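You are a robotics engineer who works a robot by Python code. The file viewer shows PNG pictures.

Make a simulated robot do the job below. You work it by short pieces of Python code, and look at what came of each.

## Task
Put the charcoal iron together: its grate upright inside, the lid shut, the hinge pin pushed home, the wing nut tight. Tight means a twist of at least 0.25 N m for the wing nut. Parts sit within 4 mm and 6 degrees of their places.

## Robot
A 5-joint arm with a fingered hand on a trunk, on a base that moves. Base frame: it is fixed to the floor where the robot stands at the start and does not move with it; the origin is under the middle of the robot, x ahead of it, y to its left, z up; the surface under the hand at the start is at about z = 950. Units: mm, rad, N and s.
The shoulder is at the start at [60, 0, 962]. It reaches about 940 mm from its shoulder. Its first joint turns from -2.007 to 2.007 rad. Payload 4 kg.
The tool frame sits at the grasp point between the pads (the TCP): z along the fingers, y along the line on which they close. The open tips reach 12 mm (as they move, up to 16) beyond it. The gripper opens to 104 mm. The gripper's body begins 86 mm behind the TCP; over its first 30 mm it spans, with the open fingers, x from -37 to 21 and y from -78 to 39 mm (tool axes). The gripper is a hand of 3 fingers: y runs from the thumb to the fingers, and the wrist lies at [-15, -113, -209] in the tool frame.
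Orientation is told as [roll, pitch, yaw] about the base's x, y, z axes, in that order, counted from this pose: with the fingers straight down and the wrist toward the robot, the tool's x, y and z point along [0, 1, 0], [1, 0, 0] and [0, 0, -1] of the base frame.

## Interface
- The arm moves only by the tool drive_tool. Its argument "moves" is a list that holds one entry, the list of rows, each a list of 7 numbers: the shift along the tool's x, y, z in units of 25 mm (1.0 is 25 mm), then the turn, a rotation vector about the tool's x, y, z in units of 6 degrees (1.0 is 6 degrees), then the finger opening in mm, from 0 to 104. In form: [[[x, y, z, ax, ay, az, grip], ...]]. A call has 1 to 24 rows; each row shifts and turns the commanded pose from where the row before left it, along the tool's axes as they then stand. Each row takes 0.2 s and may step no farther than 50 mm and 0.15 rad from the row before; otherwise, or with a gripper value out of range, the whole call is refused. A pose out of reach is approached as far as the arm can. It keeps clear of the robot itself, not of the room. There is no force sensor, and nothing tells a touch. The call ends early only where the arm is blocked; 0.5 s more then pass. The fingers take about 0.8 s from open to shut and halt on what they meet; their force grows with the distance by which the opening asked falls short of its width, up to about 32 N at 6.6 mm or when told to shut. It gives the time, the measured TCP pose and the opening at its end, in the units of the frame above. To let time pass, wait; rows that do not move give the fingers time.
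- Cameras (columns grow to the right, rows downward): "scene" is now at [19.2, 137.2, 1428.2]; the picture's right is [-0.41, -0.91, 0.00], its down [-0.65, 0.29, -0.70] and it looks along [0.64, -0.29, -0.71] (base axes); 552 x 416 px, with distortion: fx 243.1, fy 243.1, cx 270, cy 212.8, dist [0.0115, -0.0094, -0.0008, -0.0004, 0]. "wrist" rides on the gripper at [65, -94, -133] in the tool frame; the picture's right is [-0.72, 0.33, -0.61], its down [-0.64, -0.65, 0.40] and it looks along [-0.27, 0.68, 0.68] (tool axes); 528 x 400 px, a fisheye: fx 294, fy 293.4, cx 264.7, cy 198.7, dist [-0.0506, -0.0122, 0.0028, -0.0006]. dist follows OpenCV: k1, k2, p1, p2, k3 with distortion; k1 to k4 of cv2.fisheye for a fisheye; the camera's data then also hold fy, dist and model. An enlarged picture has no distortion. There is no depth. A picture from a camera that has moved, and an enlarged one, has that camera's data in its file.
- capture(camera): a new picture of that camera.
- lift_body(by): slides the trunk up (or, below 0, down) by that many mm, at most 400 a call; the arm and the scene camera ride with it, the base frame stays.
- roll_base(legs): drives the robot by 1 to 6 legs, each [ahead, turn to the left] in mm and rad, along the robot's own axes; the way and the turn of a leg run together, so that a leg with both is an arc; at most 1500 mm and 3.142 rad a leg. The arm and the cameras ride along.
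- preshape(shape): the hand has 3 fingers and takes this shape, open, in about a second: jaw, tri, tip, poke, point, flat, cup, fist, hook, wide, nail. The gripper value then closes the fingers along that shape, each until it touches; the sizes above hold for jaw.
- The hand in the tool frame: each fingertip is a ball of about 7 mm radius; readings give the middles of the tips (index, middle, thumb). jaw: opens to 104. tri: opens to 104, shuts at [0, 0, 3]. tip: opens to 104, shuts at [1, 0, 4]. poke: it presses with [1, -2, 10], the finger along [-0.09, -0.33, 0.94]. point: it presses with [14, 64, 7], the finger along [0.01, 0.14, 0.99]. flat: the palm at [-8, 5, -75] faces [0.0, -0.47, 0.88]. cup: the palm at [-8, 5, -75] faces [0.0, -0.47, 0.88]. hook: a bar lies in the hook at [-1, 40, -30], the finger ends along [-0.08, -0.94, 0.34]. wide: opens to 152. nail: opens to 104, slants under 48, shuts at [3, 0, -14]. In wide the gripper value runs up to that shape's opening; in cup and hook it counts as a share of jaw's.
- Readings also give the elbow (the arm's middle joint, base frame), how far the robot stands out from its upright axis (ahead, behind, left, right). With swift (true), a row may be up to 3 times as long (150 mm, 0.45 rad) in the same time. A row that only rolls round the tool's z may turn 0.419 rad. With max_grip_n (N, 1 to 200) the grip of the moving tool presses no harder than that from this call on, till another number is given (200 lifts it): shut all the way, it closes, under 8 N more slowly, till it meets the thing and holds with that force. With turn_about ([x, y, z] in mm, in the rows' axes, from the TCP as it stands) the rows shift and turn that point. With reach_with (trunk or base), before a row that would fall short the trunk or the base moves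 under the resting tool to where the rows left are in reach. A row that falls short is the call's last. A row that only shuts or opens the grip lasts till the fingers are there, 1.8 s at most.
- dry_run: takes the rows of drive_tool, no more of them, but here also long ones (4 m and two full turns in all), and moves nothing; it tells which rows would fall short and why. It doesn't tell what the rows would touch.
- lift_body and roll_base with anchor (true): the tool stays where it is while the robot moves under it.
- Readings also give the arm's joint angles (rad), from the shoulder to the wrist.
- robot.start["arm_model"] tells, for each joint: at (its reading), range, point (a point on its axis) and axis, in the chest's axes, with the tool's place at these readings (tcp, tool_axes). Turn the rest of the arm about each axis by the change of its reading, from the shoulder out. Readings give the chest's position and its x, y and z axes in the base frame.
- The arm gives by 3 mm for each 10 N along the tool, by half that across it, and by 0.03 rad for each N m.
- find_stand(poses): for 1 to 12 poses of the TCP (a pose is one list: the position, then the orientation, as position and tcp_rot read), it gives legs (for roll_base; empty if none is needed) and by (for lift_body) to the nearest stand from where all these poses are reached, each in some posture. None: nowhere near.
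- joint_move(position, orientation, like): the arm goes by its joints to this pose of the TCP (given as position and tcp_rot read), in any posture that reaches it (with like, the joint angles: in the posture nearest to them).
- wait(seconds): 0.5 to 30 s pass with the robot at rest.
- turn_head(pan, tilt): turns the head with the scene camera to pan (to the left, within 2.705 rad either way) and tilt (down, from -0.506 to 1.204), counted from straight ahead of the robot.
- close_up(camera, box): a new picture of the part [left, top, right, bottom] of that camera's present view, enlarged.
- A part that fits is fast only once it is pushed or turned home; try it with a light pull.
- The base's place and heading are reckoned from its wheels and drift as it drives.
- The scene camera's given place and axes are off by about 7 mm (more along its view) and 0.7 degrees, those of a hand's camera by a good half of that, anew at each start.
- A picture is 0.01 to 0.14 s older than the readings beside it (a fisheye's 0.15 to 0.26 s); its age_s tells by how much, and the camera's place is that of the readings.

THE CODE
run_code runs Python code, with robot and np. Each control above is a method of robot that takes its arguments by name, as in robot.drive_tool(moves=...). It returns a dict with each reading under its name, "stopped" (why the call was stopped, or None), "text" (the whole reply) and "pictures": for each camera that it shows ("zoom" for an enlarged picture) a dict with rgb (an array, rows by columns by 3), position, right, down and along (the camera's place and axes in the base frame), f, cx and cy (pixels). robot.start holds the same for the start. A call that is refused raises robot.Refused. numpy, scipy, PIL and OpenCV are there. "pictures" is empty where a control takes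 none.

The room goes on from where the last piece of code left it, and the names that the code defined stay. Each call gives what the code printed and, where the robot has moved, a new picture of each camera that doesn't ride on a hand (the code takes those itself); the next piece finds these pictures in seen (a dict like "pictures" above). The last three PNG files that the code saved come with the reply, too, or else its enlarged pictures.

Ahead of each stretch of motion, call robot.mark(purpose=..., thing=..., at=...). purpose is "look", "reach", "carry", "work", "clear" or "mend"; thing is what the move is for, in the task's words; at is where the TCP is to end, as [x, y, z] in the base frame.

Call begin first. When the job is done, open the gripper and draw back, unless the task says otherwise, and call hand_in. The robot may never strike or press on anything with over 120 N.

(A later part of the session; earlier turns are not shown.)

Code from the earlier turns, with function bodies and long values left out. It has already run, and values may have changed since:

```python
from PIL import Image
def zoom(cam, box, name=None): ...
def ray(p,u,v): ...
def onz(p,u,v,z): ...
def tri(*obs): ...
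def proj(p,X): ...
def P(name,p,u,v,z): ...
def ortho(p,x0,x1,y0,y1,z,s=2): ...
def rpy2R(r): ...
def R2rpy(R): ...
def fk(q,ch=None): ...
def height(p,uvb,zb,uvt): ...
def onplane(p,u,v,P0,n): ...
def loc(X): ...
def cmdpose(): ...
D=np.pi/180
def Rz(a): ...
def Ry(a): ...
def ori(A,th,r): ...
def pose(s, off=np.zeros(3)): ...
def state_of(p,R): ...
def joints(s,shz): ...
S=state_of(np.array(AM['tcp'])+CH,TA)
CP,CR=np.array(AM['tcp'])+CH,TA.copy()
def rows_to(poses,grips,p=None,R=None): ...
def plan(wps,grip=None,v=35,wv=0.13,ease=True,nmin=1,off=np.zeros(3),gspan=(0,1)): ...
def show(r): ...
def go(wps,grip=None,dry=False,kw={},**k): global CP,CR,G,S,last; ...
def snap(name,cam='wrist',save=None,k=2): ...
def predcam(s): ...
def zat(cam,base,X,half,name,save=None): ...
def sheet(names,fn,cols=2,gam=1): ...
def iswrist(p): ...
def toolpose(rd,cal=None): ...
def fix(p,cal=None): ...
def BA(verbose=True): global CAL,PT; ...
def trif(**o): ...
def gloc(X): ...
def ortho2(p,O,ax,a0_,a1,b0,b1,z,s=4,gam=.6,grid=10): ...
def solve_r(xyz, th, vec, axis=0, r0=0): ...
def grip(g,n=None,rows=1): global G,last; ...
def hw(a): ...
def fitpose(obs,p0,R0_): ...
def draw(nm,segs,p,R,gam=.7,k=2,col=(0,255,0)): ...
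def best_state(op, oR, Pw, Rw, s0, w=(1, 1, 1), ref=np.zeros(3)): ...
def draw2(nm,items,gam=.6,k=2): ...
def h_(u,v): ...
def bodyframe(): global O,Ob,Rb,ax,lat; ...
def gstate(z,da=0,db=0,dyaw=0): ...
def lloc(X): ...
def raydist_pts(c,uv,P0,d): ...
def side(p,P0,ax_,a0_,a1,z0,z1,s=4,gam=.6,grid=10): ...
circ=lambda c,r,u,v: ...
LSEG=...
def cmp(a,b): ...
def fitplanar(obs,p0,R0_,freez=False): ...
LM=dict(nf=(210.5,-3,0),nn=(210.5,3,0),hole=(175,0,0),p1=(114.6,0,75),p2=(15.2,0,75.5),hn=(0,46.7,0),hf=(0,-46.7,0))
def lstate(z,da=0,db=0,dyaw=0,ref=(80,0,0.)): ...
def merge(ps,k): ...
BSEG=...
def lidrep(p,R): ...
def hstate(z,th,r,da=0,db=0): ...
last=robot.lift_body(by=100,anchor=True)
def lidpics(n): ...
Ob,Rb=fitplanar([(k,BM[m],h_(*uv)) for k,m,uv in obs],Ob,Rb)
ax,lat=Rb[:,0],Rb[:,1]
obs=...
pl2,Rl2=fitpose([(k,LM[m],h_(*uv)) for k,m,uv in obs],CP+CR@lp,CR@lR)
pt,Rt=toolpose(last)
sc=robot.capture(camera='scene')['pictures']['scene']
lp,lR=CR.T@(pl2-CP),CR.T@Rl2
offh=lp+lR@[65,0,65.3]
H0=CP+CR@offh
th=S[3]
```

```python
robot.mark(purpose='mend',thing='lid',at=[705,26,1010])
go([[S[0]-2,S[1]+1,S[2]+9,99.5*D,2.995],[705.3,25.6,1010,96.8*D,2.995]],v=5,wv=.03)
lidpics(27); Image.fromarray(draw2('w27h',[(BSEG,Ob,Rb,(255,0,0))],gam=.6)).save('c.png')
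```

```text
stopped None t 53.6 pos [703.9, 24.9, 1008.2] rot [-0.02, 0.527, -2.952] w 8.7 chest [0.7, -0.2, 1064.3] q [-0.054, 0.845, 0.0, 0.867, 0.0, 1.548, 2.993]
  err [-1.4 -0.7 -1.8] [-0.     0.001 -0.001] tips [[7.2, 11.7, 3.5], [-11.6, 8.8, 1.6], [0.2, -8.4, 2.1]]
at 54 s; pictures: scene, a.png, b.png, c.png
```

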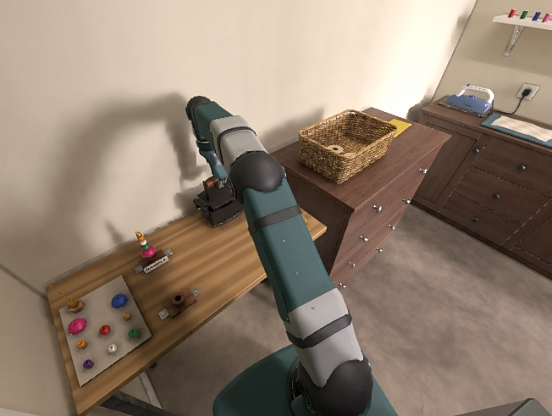

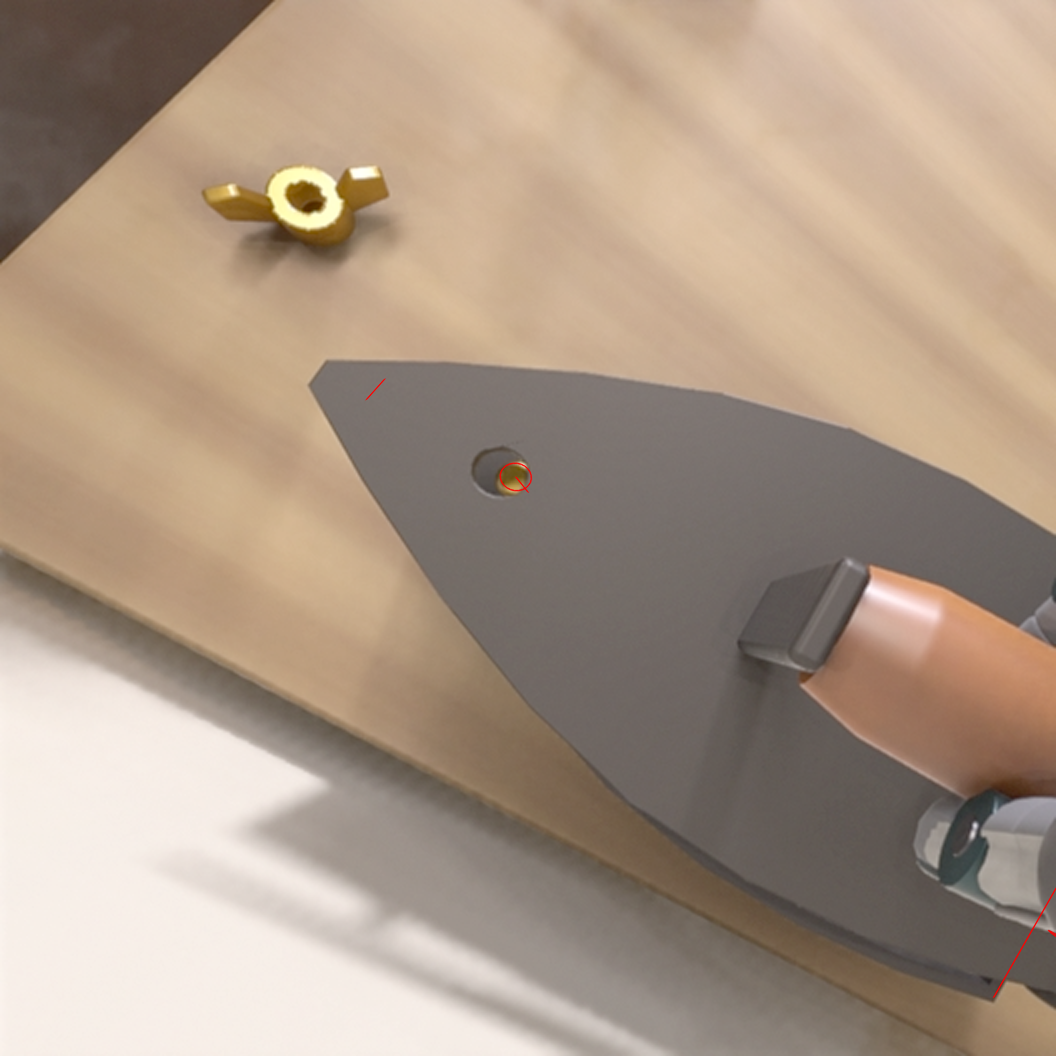

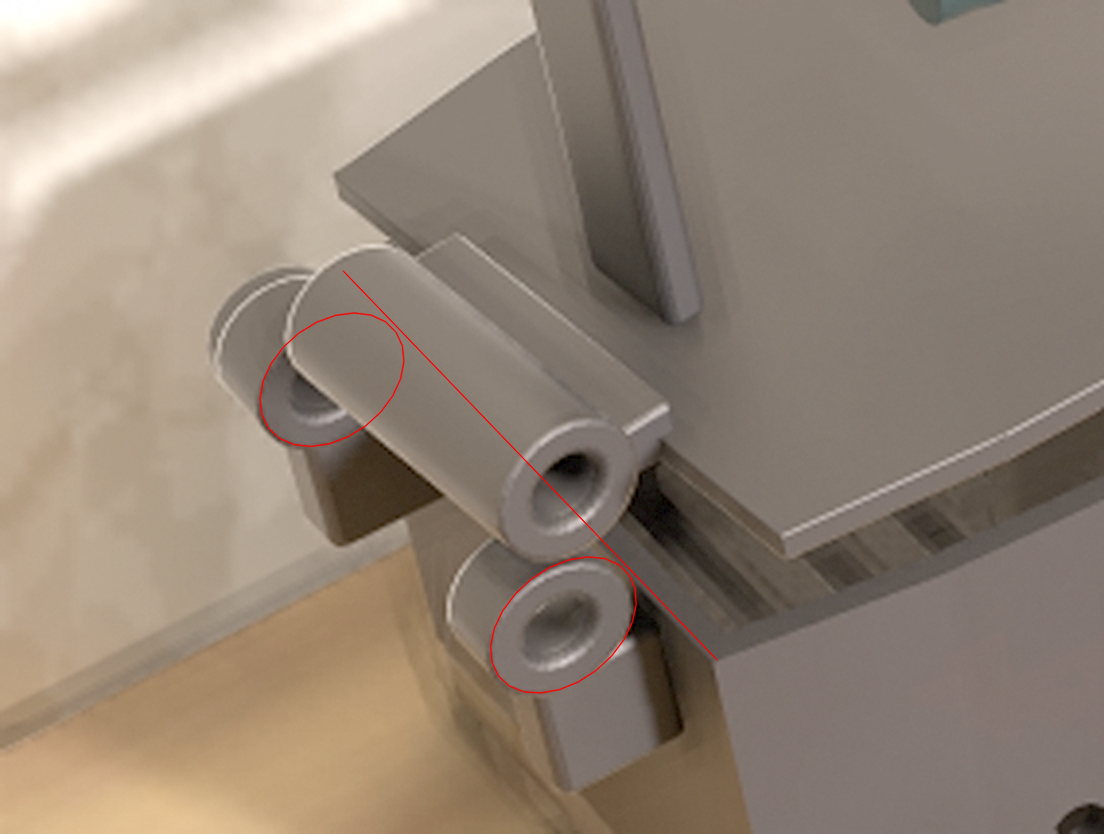

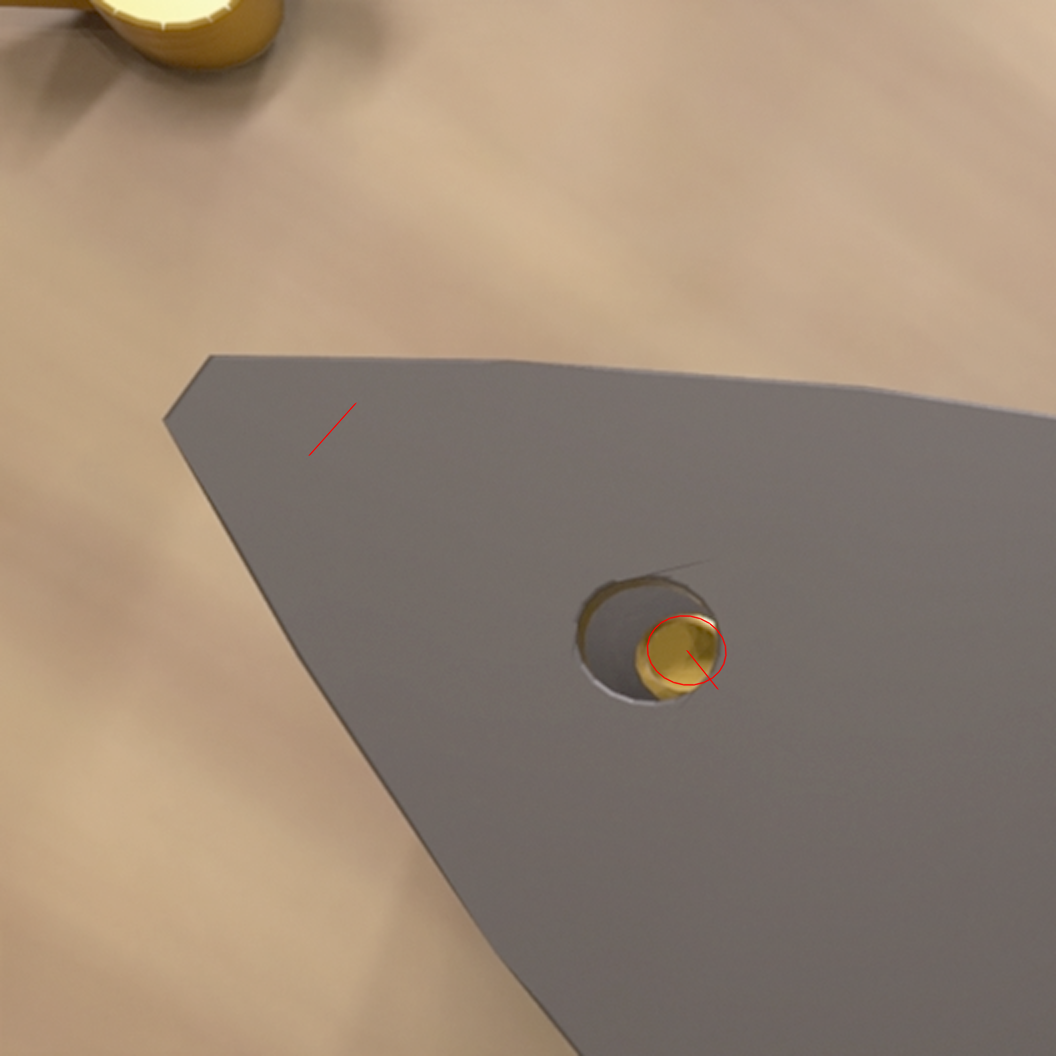

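```python
obs=[('w27h','nf',(210,355)),('w27h','nn',(163,420)),('w27h','hole',(648,639)),('w27n','p1',(828,614)),('s27k','hn',(333,176)),('s27k','hf',(785,536)),('s27k','kn',(569,489))]
pl2,Rl2=fitpose([(k,LM[m],h_(*uv)) for k,m,uv in obs],CP+CR@lp,CR@lR); lidrep(pl2,Rl2)
st=onz(fix('w27h'),*h_(682,654),945.6); print('stud',Rb.T@(st-Ob))
lp,lR=CR.T@(pl2-CP),CR.T@Rl2; print('handle in body',Rb.T@(pl2+Rl2@[65,0,65.3]-Ob))
```

```text
res [-0.3  0.1 -0.3  0.   0.8  0.1 -0.2 -0.9  0.6  0.3 -1.2 -0.8  0.2  0.7]
hole [175.383   1.657 956.267] knuckle [-12.063 -16.141 959.099] rot [-0.492  0.23   5.43 ]
stud [174.927   0.533 946.575]
handle in body [  66.12    -8.16  1024.051]
at 54 s; pictures: none, as the robot has not moved
```

```python
s0=S.copy(); s1=s0.copy(); s1[:3]+=-.3*ax-1.4*lat+[0,0,-3]; s2=s1.copy(); s2[2]-=8.5
go([s1,s2],v=3,ease=False)
lidpics(28); Image.fromarray(draw2('w28h',[(BSEG,Ob,Rb,(255,0,0))],gam=.6)).save('c.png')
```

```text
stopped None t 54.7 pos [703.7, 23.9, 998.1] rot [-0.02, 0.525, -2.952] w 8.8 chest [0.4, -0.4, 1064.4] q [-0.052, 0.843, 0.0, 0.899, 0.0, 1.52, 2.991]
  err [-0.2 -1.6 -0.4] [-0.001  0.003 -0.001] tips [[7.2, 11.7, 3.5], [-11.6, 8.8, 1.6], [0.7, -7.7, 1.7]]
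at 55 s; pictures: scene, a.png, b.png, c.png
```

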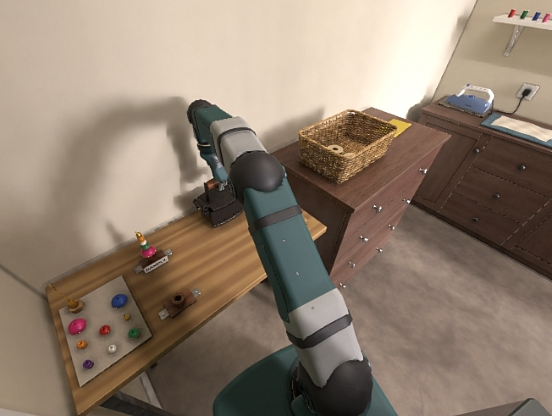

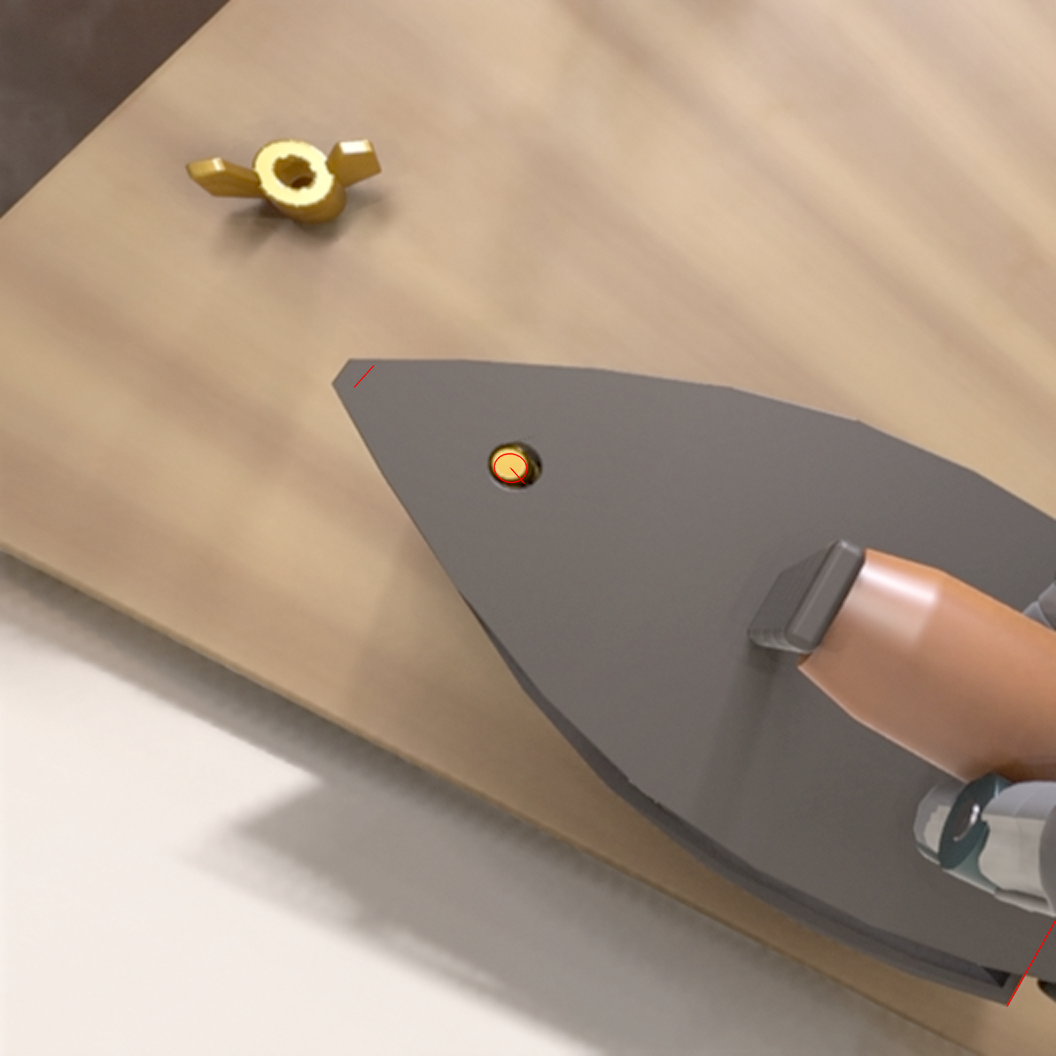

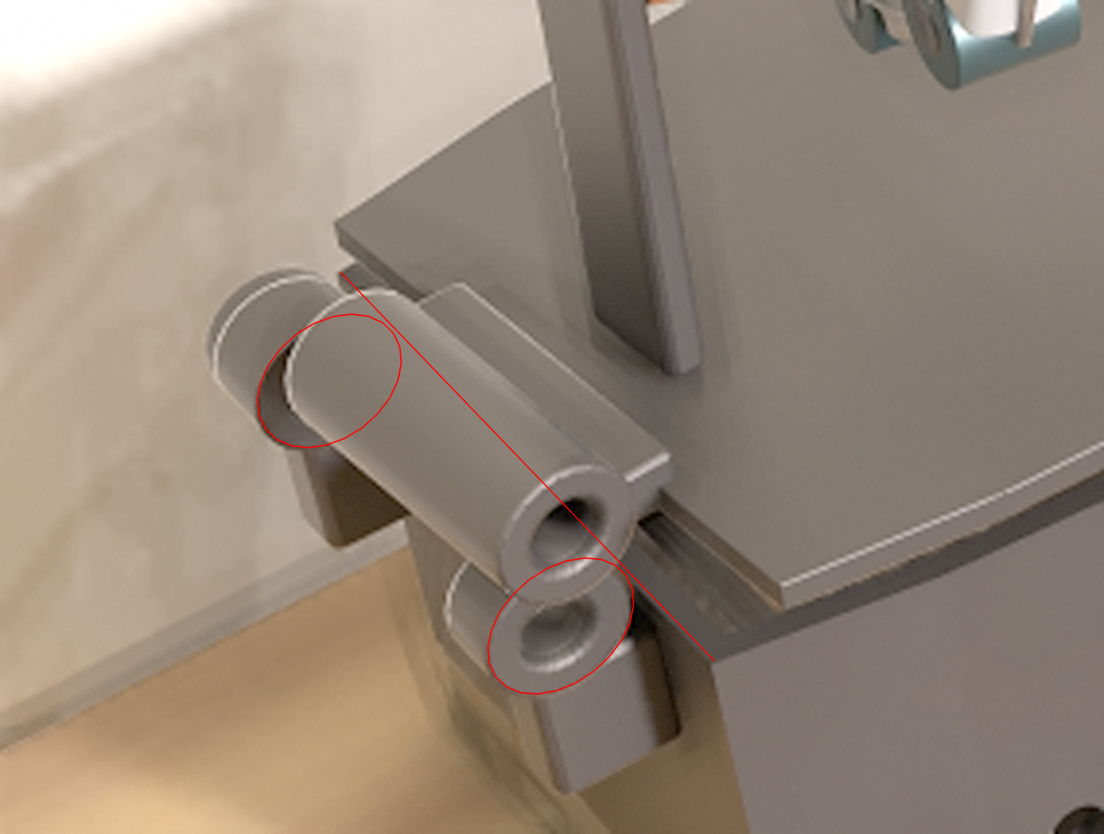

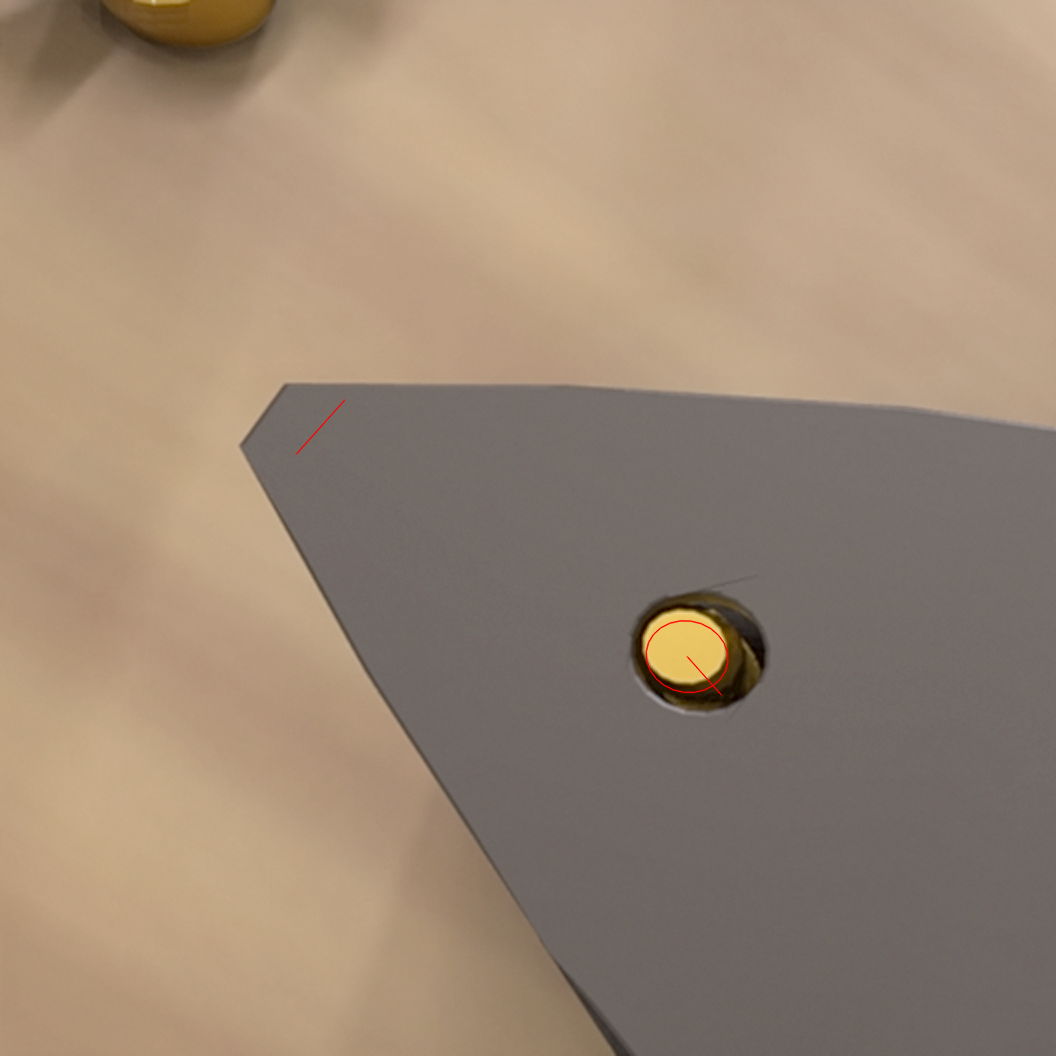

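```python
obs=[('w28h','nf',(285,383)),('w28h','nn',(240,445)),('w28h','hole',(699,652)),('w28n','p1',(825,595)),('s28k','hn',(335,224)),('s28k','hf',(780,586)),('s28k','kn',(567,535))]
pl2,Rl2=fitpose([(k,LM[m],h_(*uv)) for k,m,uv in obs],CP+CR@lp,CR@lR); lidrep(pl2,Rl2)
lp,lR=CR.T@(pl2-CP),CR.T@Rl2; Hb=Rb.T@(pl2+Rl2@[65,0,65.3]-Ob); print('handle in body',Hb)
offh=lp+lR@[65,0,65.3]; th=S[3]
def hs(a,b,z,th): return [*(Ob+Rb@[a,b,z]),th,2.995]
go([hs(Hb[0]+3,Hb[1],1012,th),hs(72.5,Hb[1]+1.5,1013,th),hs(72.8,1.5,1013,th+1*D)],off=offh,v=2.2,wv=.012,ease=False)
lidpics(29)
```

```text
res [ 0.2 -0.3 -0.3 -0.4  1.   1.6 -0.1  1.3  2.  -2.4  0.1  0.1  0.6  0.7]
hole [174.213  -0.742 943.373] knuckle [-13.185 -16.615 952.919] rot [-0.064  2.297  4.84 ]
handle in body [  67.384   -9.829 1015.028]
stopped None t 56.6 pos [715.6, 24.0, 994.4] rot [-0.019, 0.515, -2.961] w 9.8 chest [0.5, -0.1, 1064.3] q [-0.051, 0.918, 0.0, 0.775, 0.0, 1.58, 2.998]
  err [-0.4  0.5 -1.8] [-0.002 -0.005 -0.006] tips [[6.2, 11.8, 2.8], [-11.6, 8.8, 1.6], [1.9, -7.7, 2.2]]
at 57 s; pictures: scene, a.png, b.png, c.png
```

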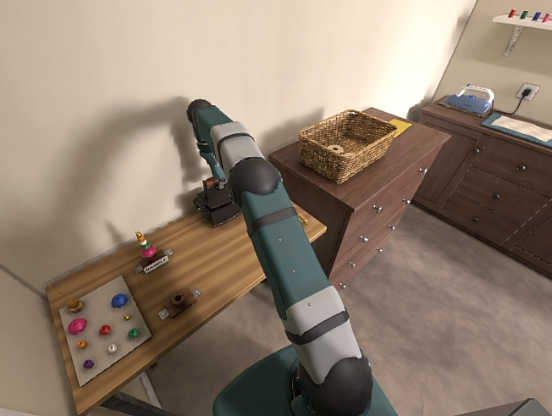

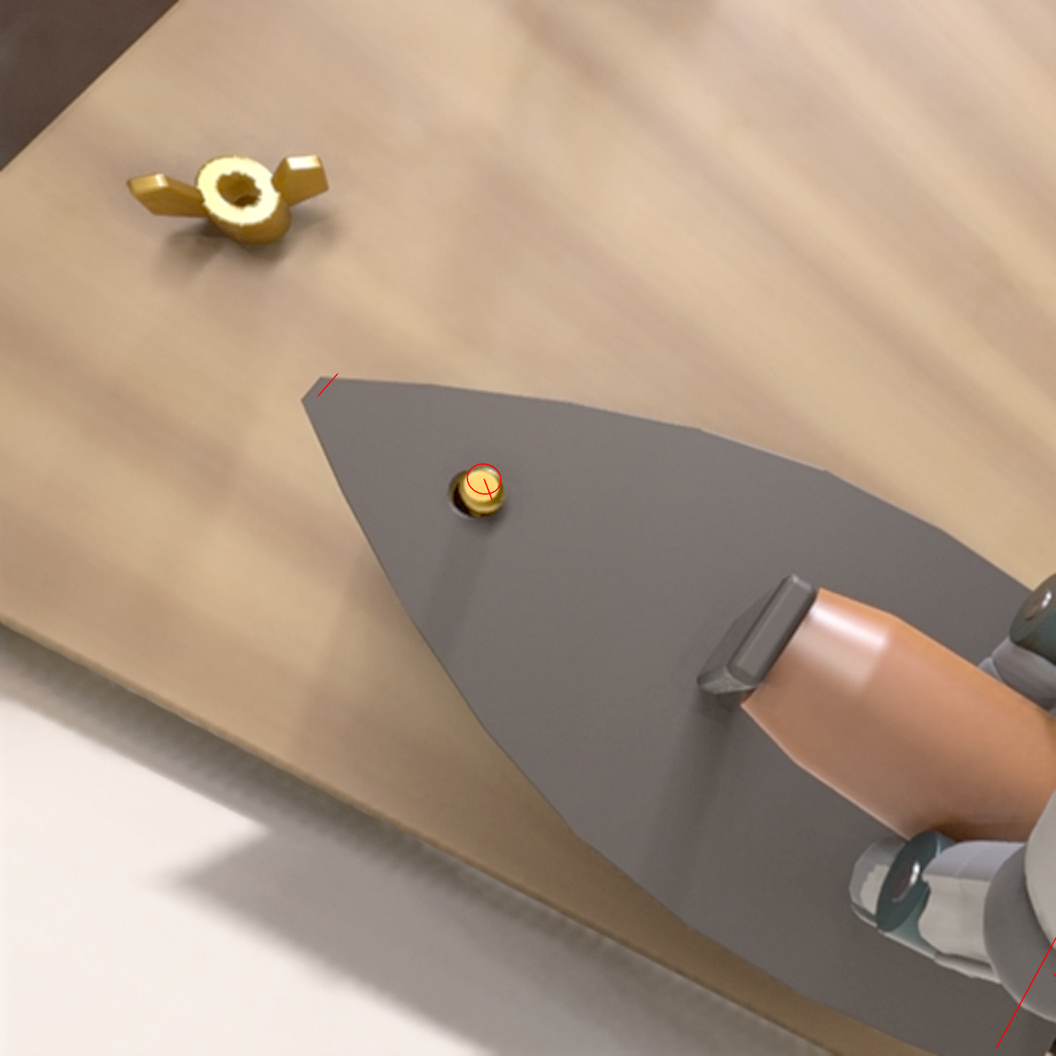

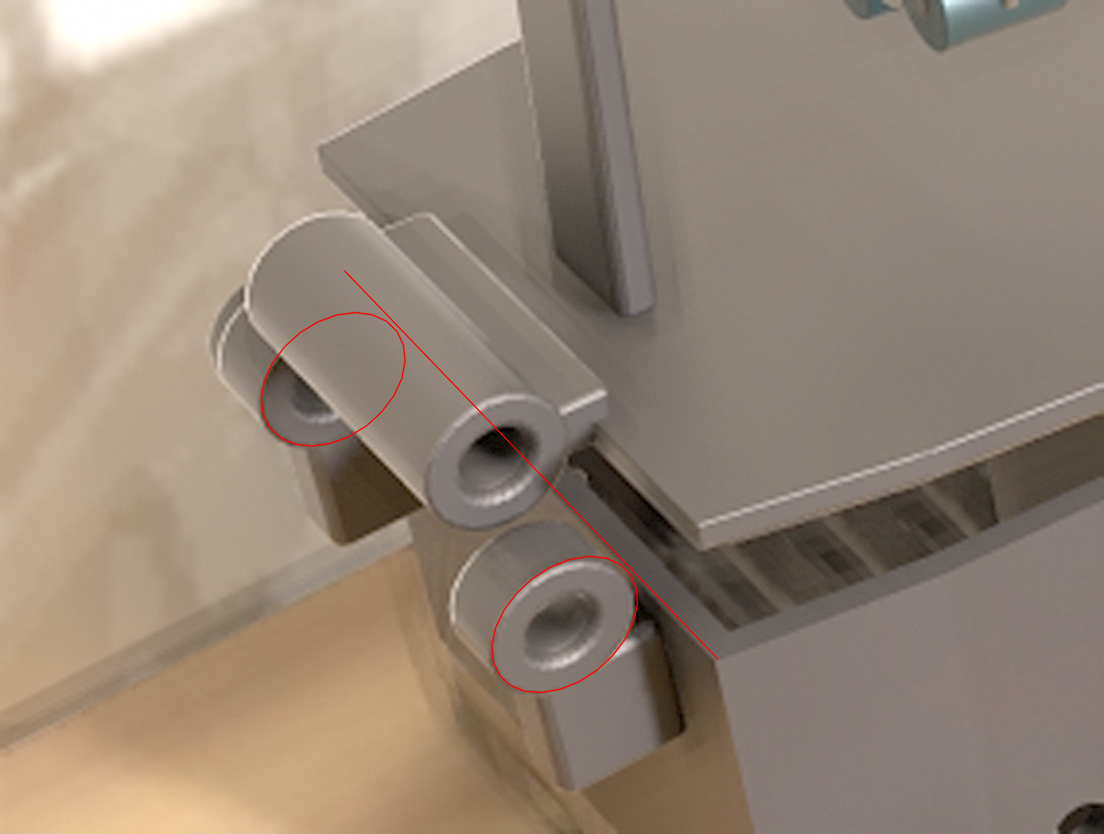

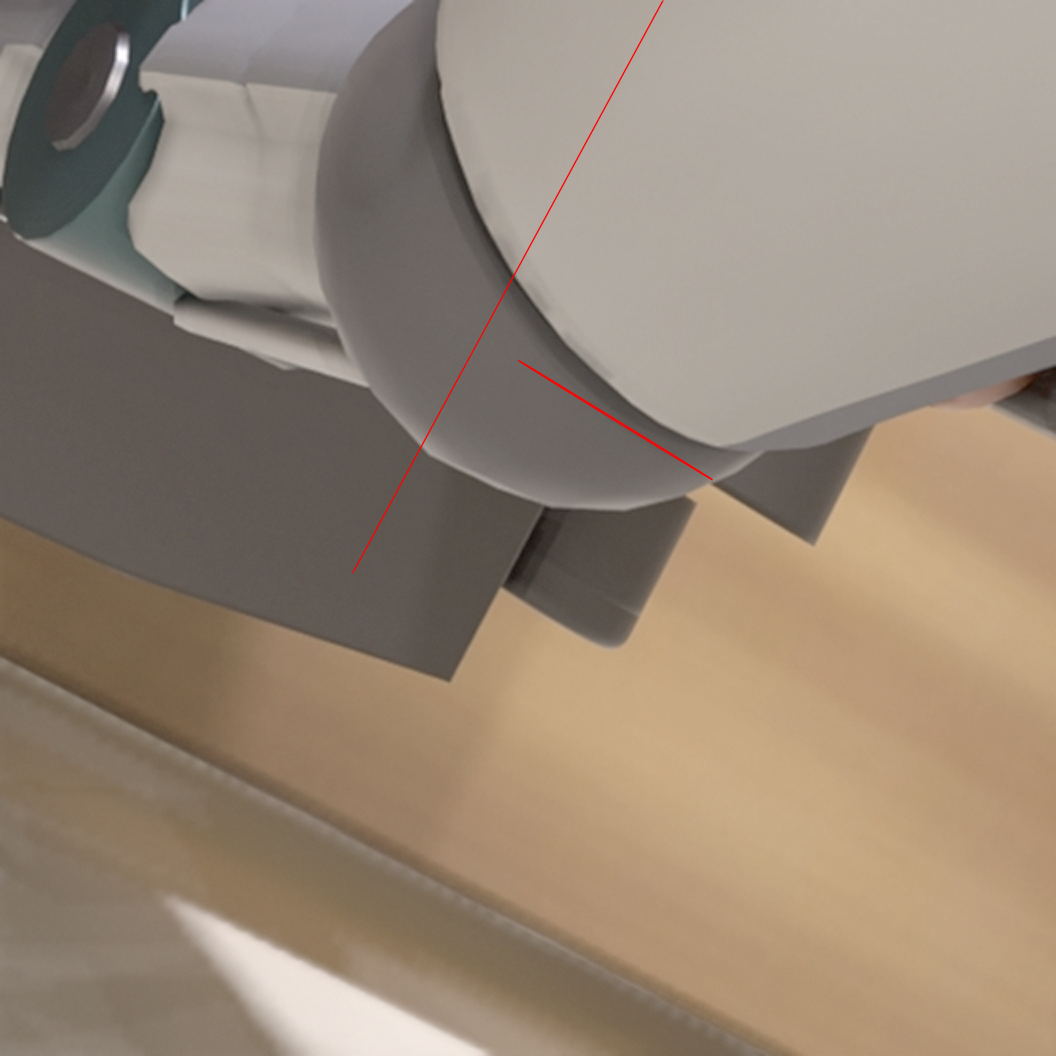

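```python
obs=[('w29n','nf',(322,377)),('w29n','nn',(301,400)),('w29n','hole',(476,494)),('w29n','p1',(771,631)),('w29k','hn',(451,682)),('s29k','hn',(317,150)),('s29k','hf',(700,526)),('s29k','kn',(496,461))]
pl2,Rl2=fitpose([(k,LM[m],h_(*uv)) for k,m,uv in obs],CP+CR@lp,CR@lR); lidrep(pl2,Rl2)
Hb=Rb.T@(pl2+Rl2@[65,0,65.3]-Ob); print('handle in body',Hb)
c=fix('w29k'); print('body far knuckle inner',Rb.T@(onz(c,*h_(695,503),938)-Ob),'lid knuckle end',Rb.T@(onz(c,*h_(815,545),(pl2+Rl2@[-13.3,22,4])[2])-Ob))
print('stud',Rb.T@(onz(fix('w29n'),*h_(481,485),945.6)-Ob))
```

```text
res [-0.6  0.4 -0.1  0.6  0.3  0.7  0.7 -0.9 -0.8 -7.2 -2.1 -1.1 -1.3 -1.5 -0.   0.6]
hole [175.275   2.625 935.187] knuckle [-12.219   0.581 952.589] rot [-0.915  4.689  0.67 ]
handle in body [  71.145    2.517 1011.255]
body far knuckle inner [-22.735  25.862 938.975] lid knuckle end [-22.483  23.533 956.235]
stud [174.537   1.471 946.575]
at 57 s; pictures: none, as the robot has not moved
```

```python
robot.mark(purpose='carry',thing='lid',at=[713,29,984])
lp,lR=CR.T@(pl2-CP),CR.T@Rl2; offh=lp+lR@[65,0,65.3]; th=S[3]
go([hs(Hb[0]-.6,Hb[1]+.4,Hb[2]-3,th),hs(Hb[0]-1.8,Hb[1]+.4,Hb[2]-6,th)],off=offh,v=2.2,wv=.012,ease=False)
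lidpics(30)
```

```text
stopped None t 57.6 pos [715.8, 25.5, 990.4] rot [-0.022, 0.509, -2.956] w 9.9 chest [0.3, -0.1, 1064.3] q [-0.052, 0.929, 0.0, 0.768, 0.0, 1.585, 2.995]
  err [-0.1  0.2  0.2] [-0.001  0.002 -0.002] tips [[6.2, 11.8, 2.8], [-11.6, 8.8, 1.6], [0.2, -8.2, 2.5]]
at 58 s; pictures: scene, a.png, b.png, c.png
```

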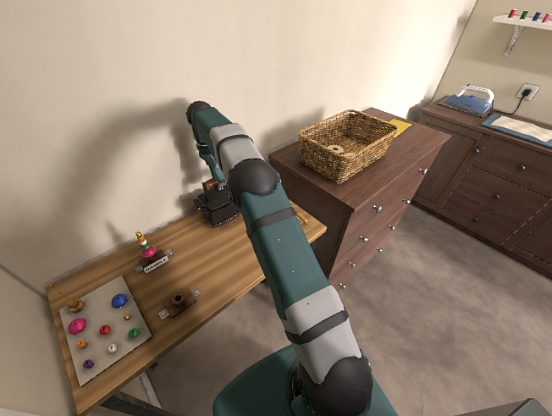

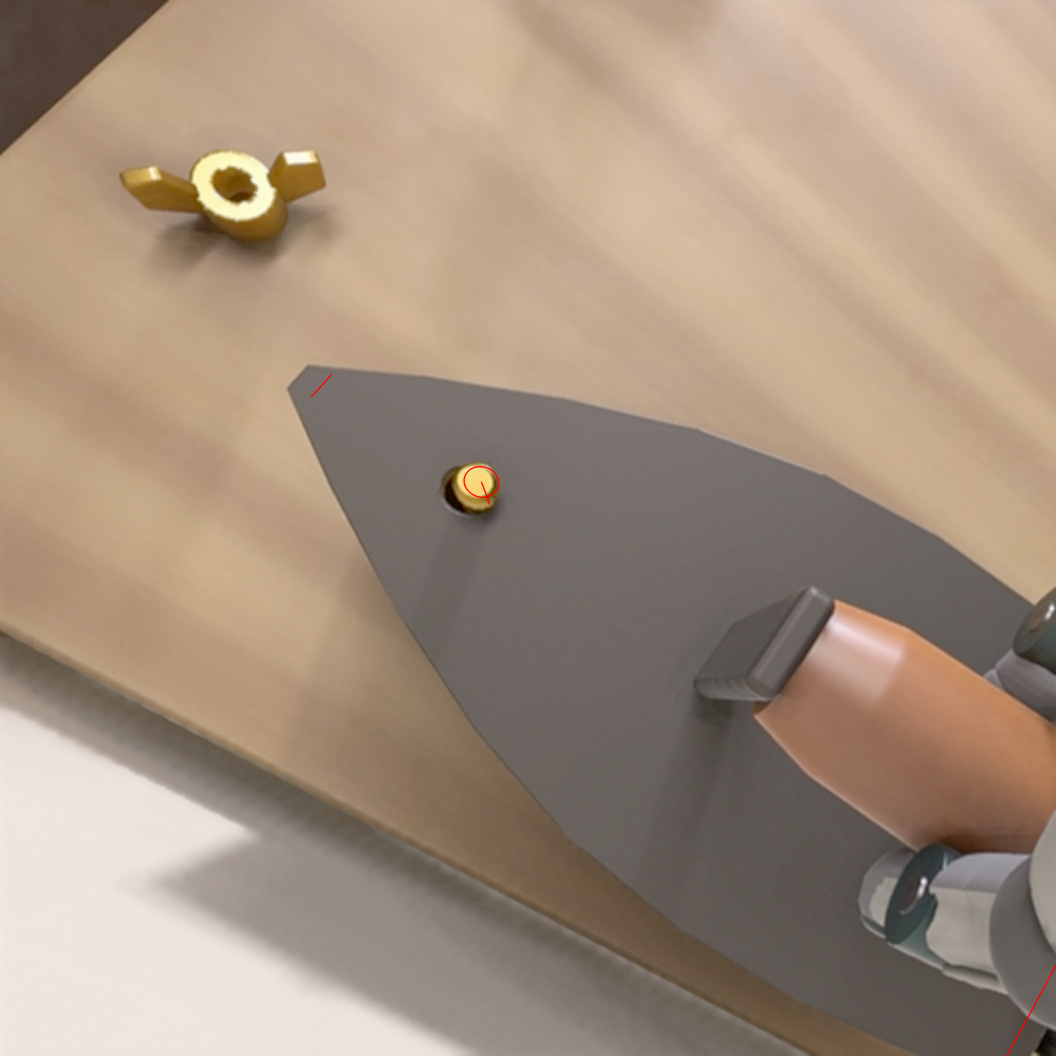

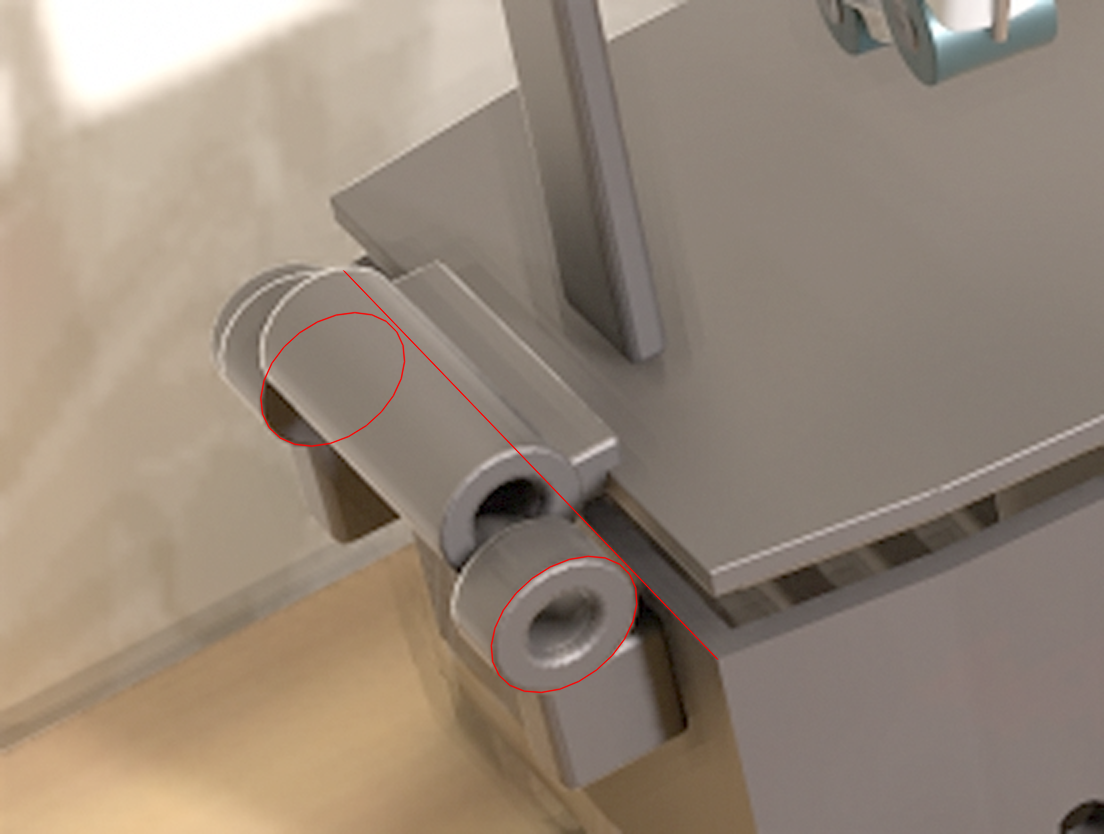

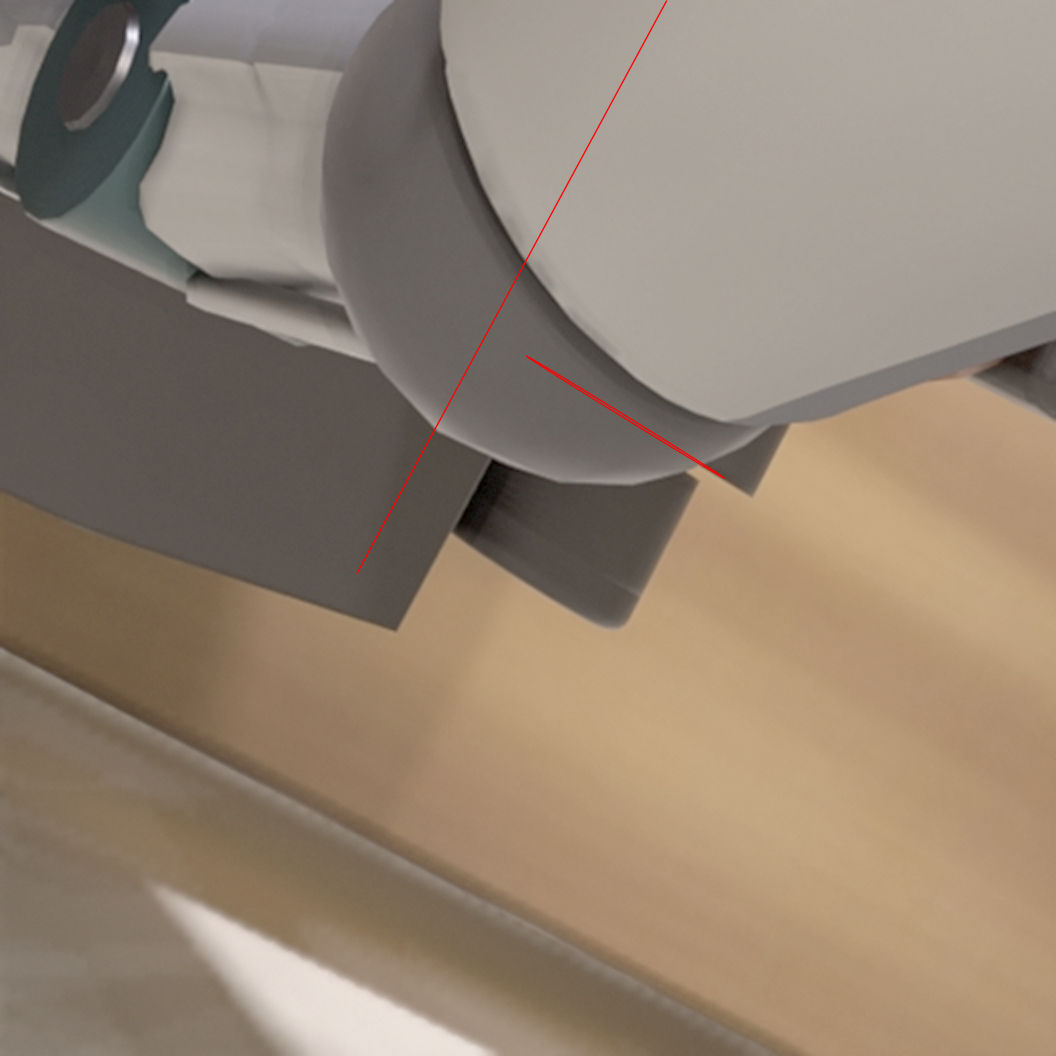

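```python
go([hs(65.2,1.5,999.0,th)],off=offh,v=2.5,ease=False)
lidpics(31); Image.fromarray(draw2('w31h',[],gam=.6)).save('c.png')
```

```text
stopped None t 58.9 pos [711.1, 28.3, 985.0] rot [-0.025, 0.509, -2.948] w 9.9 chest [0.3, -0.3, 1064.4] q [-0.059, 0.913, 0.0, 0.817, 0.0, 1.55, 2.991]
  err [-2.2 -0.7  1.1] [0.002 0.002 0.001] tips [[6.2, 11.8, 2.8], [-10.7, 9.8, 1.3], [0.2, -8.2, 2.5]]
at 59 s; pictures: scene, a.png, b.png, c.png
```

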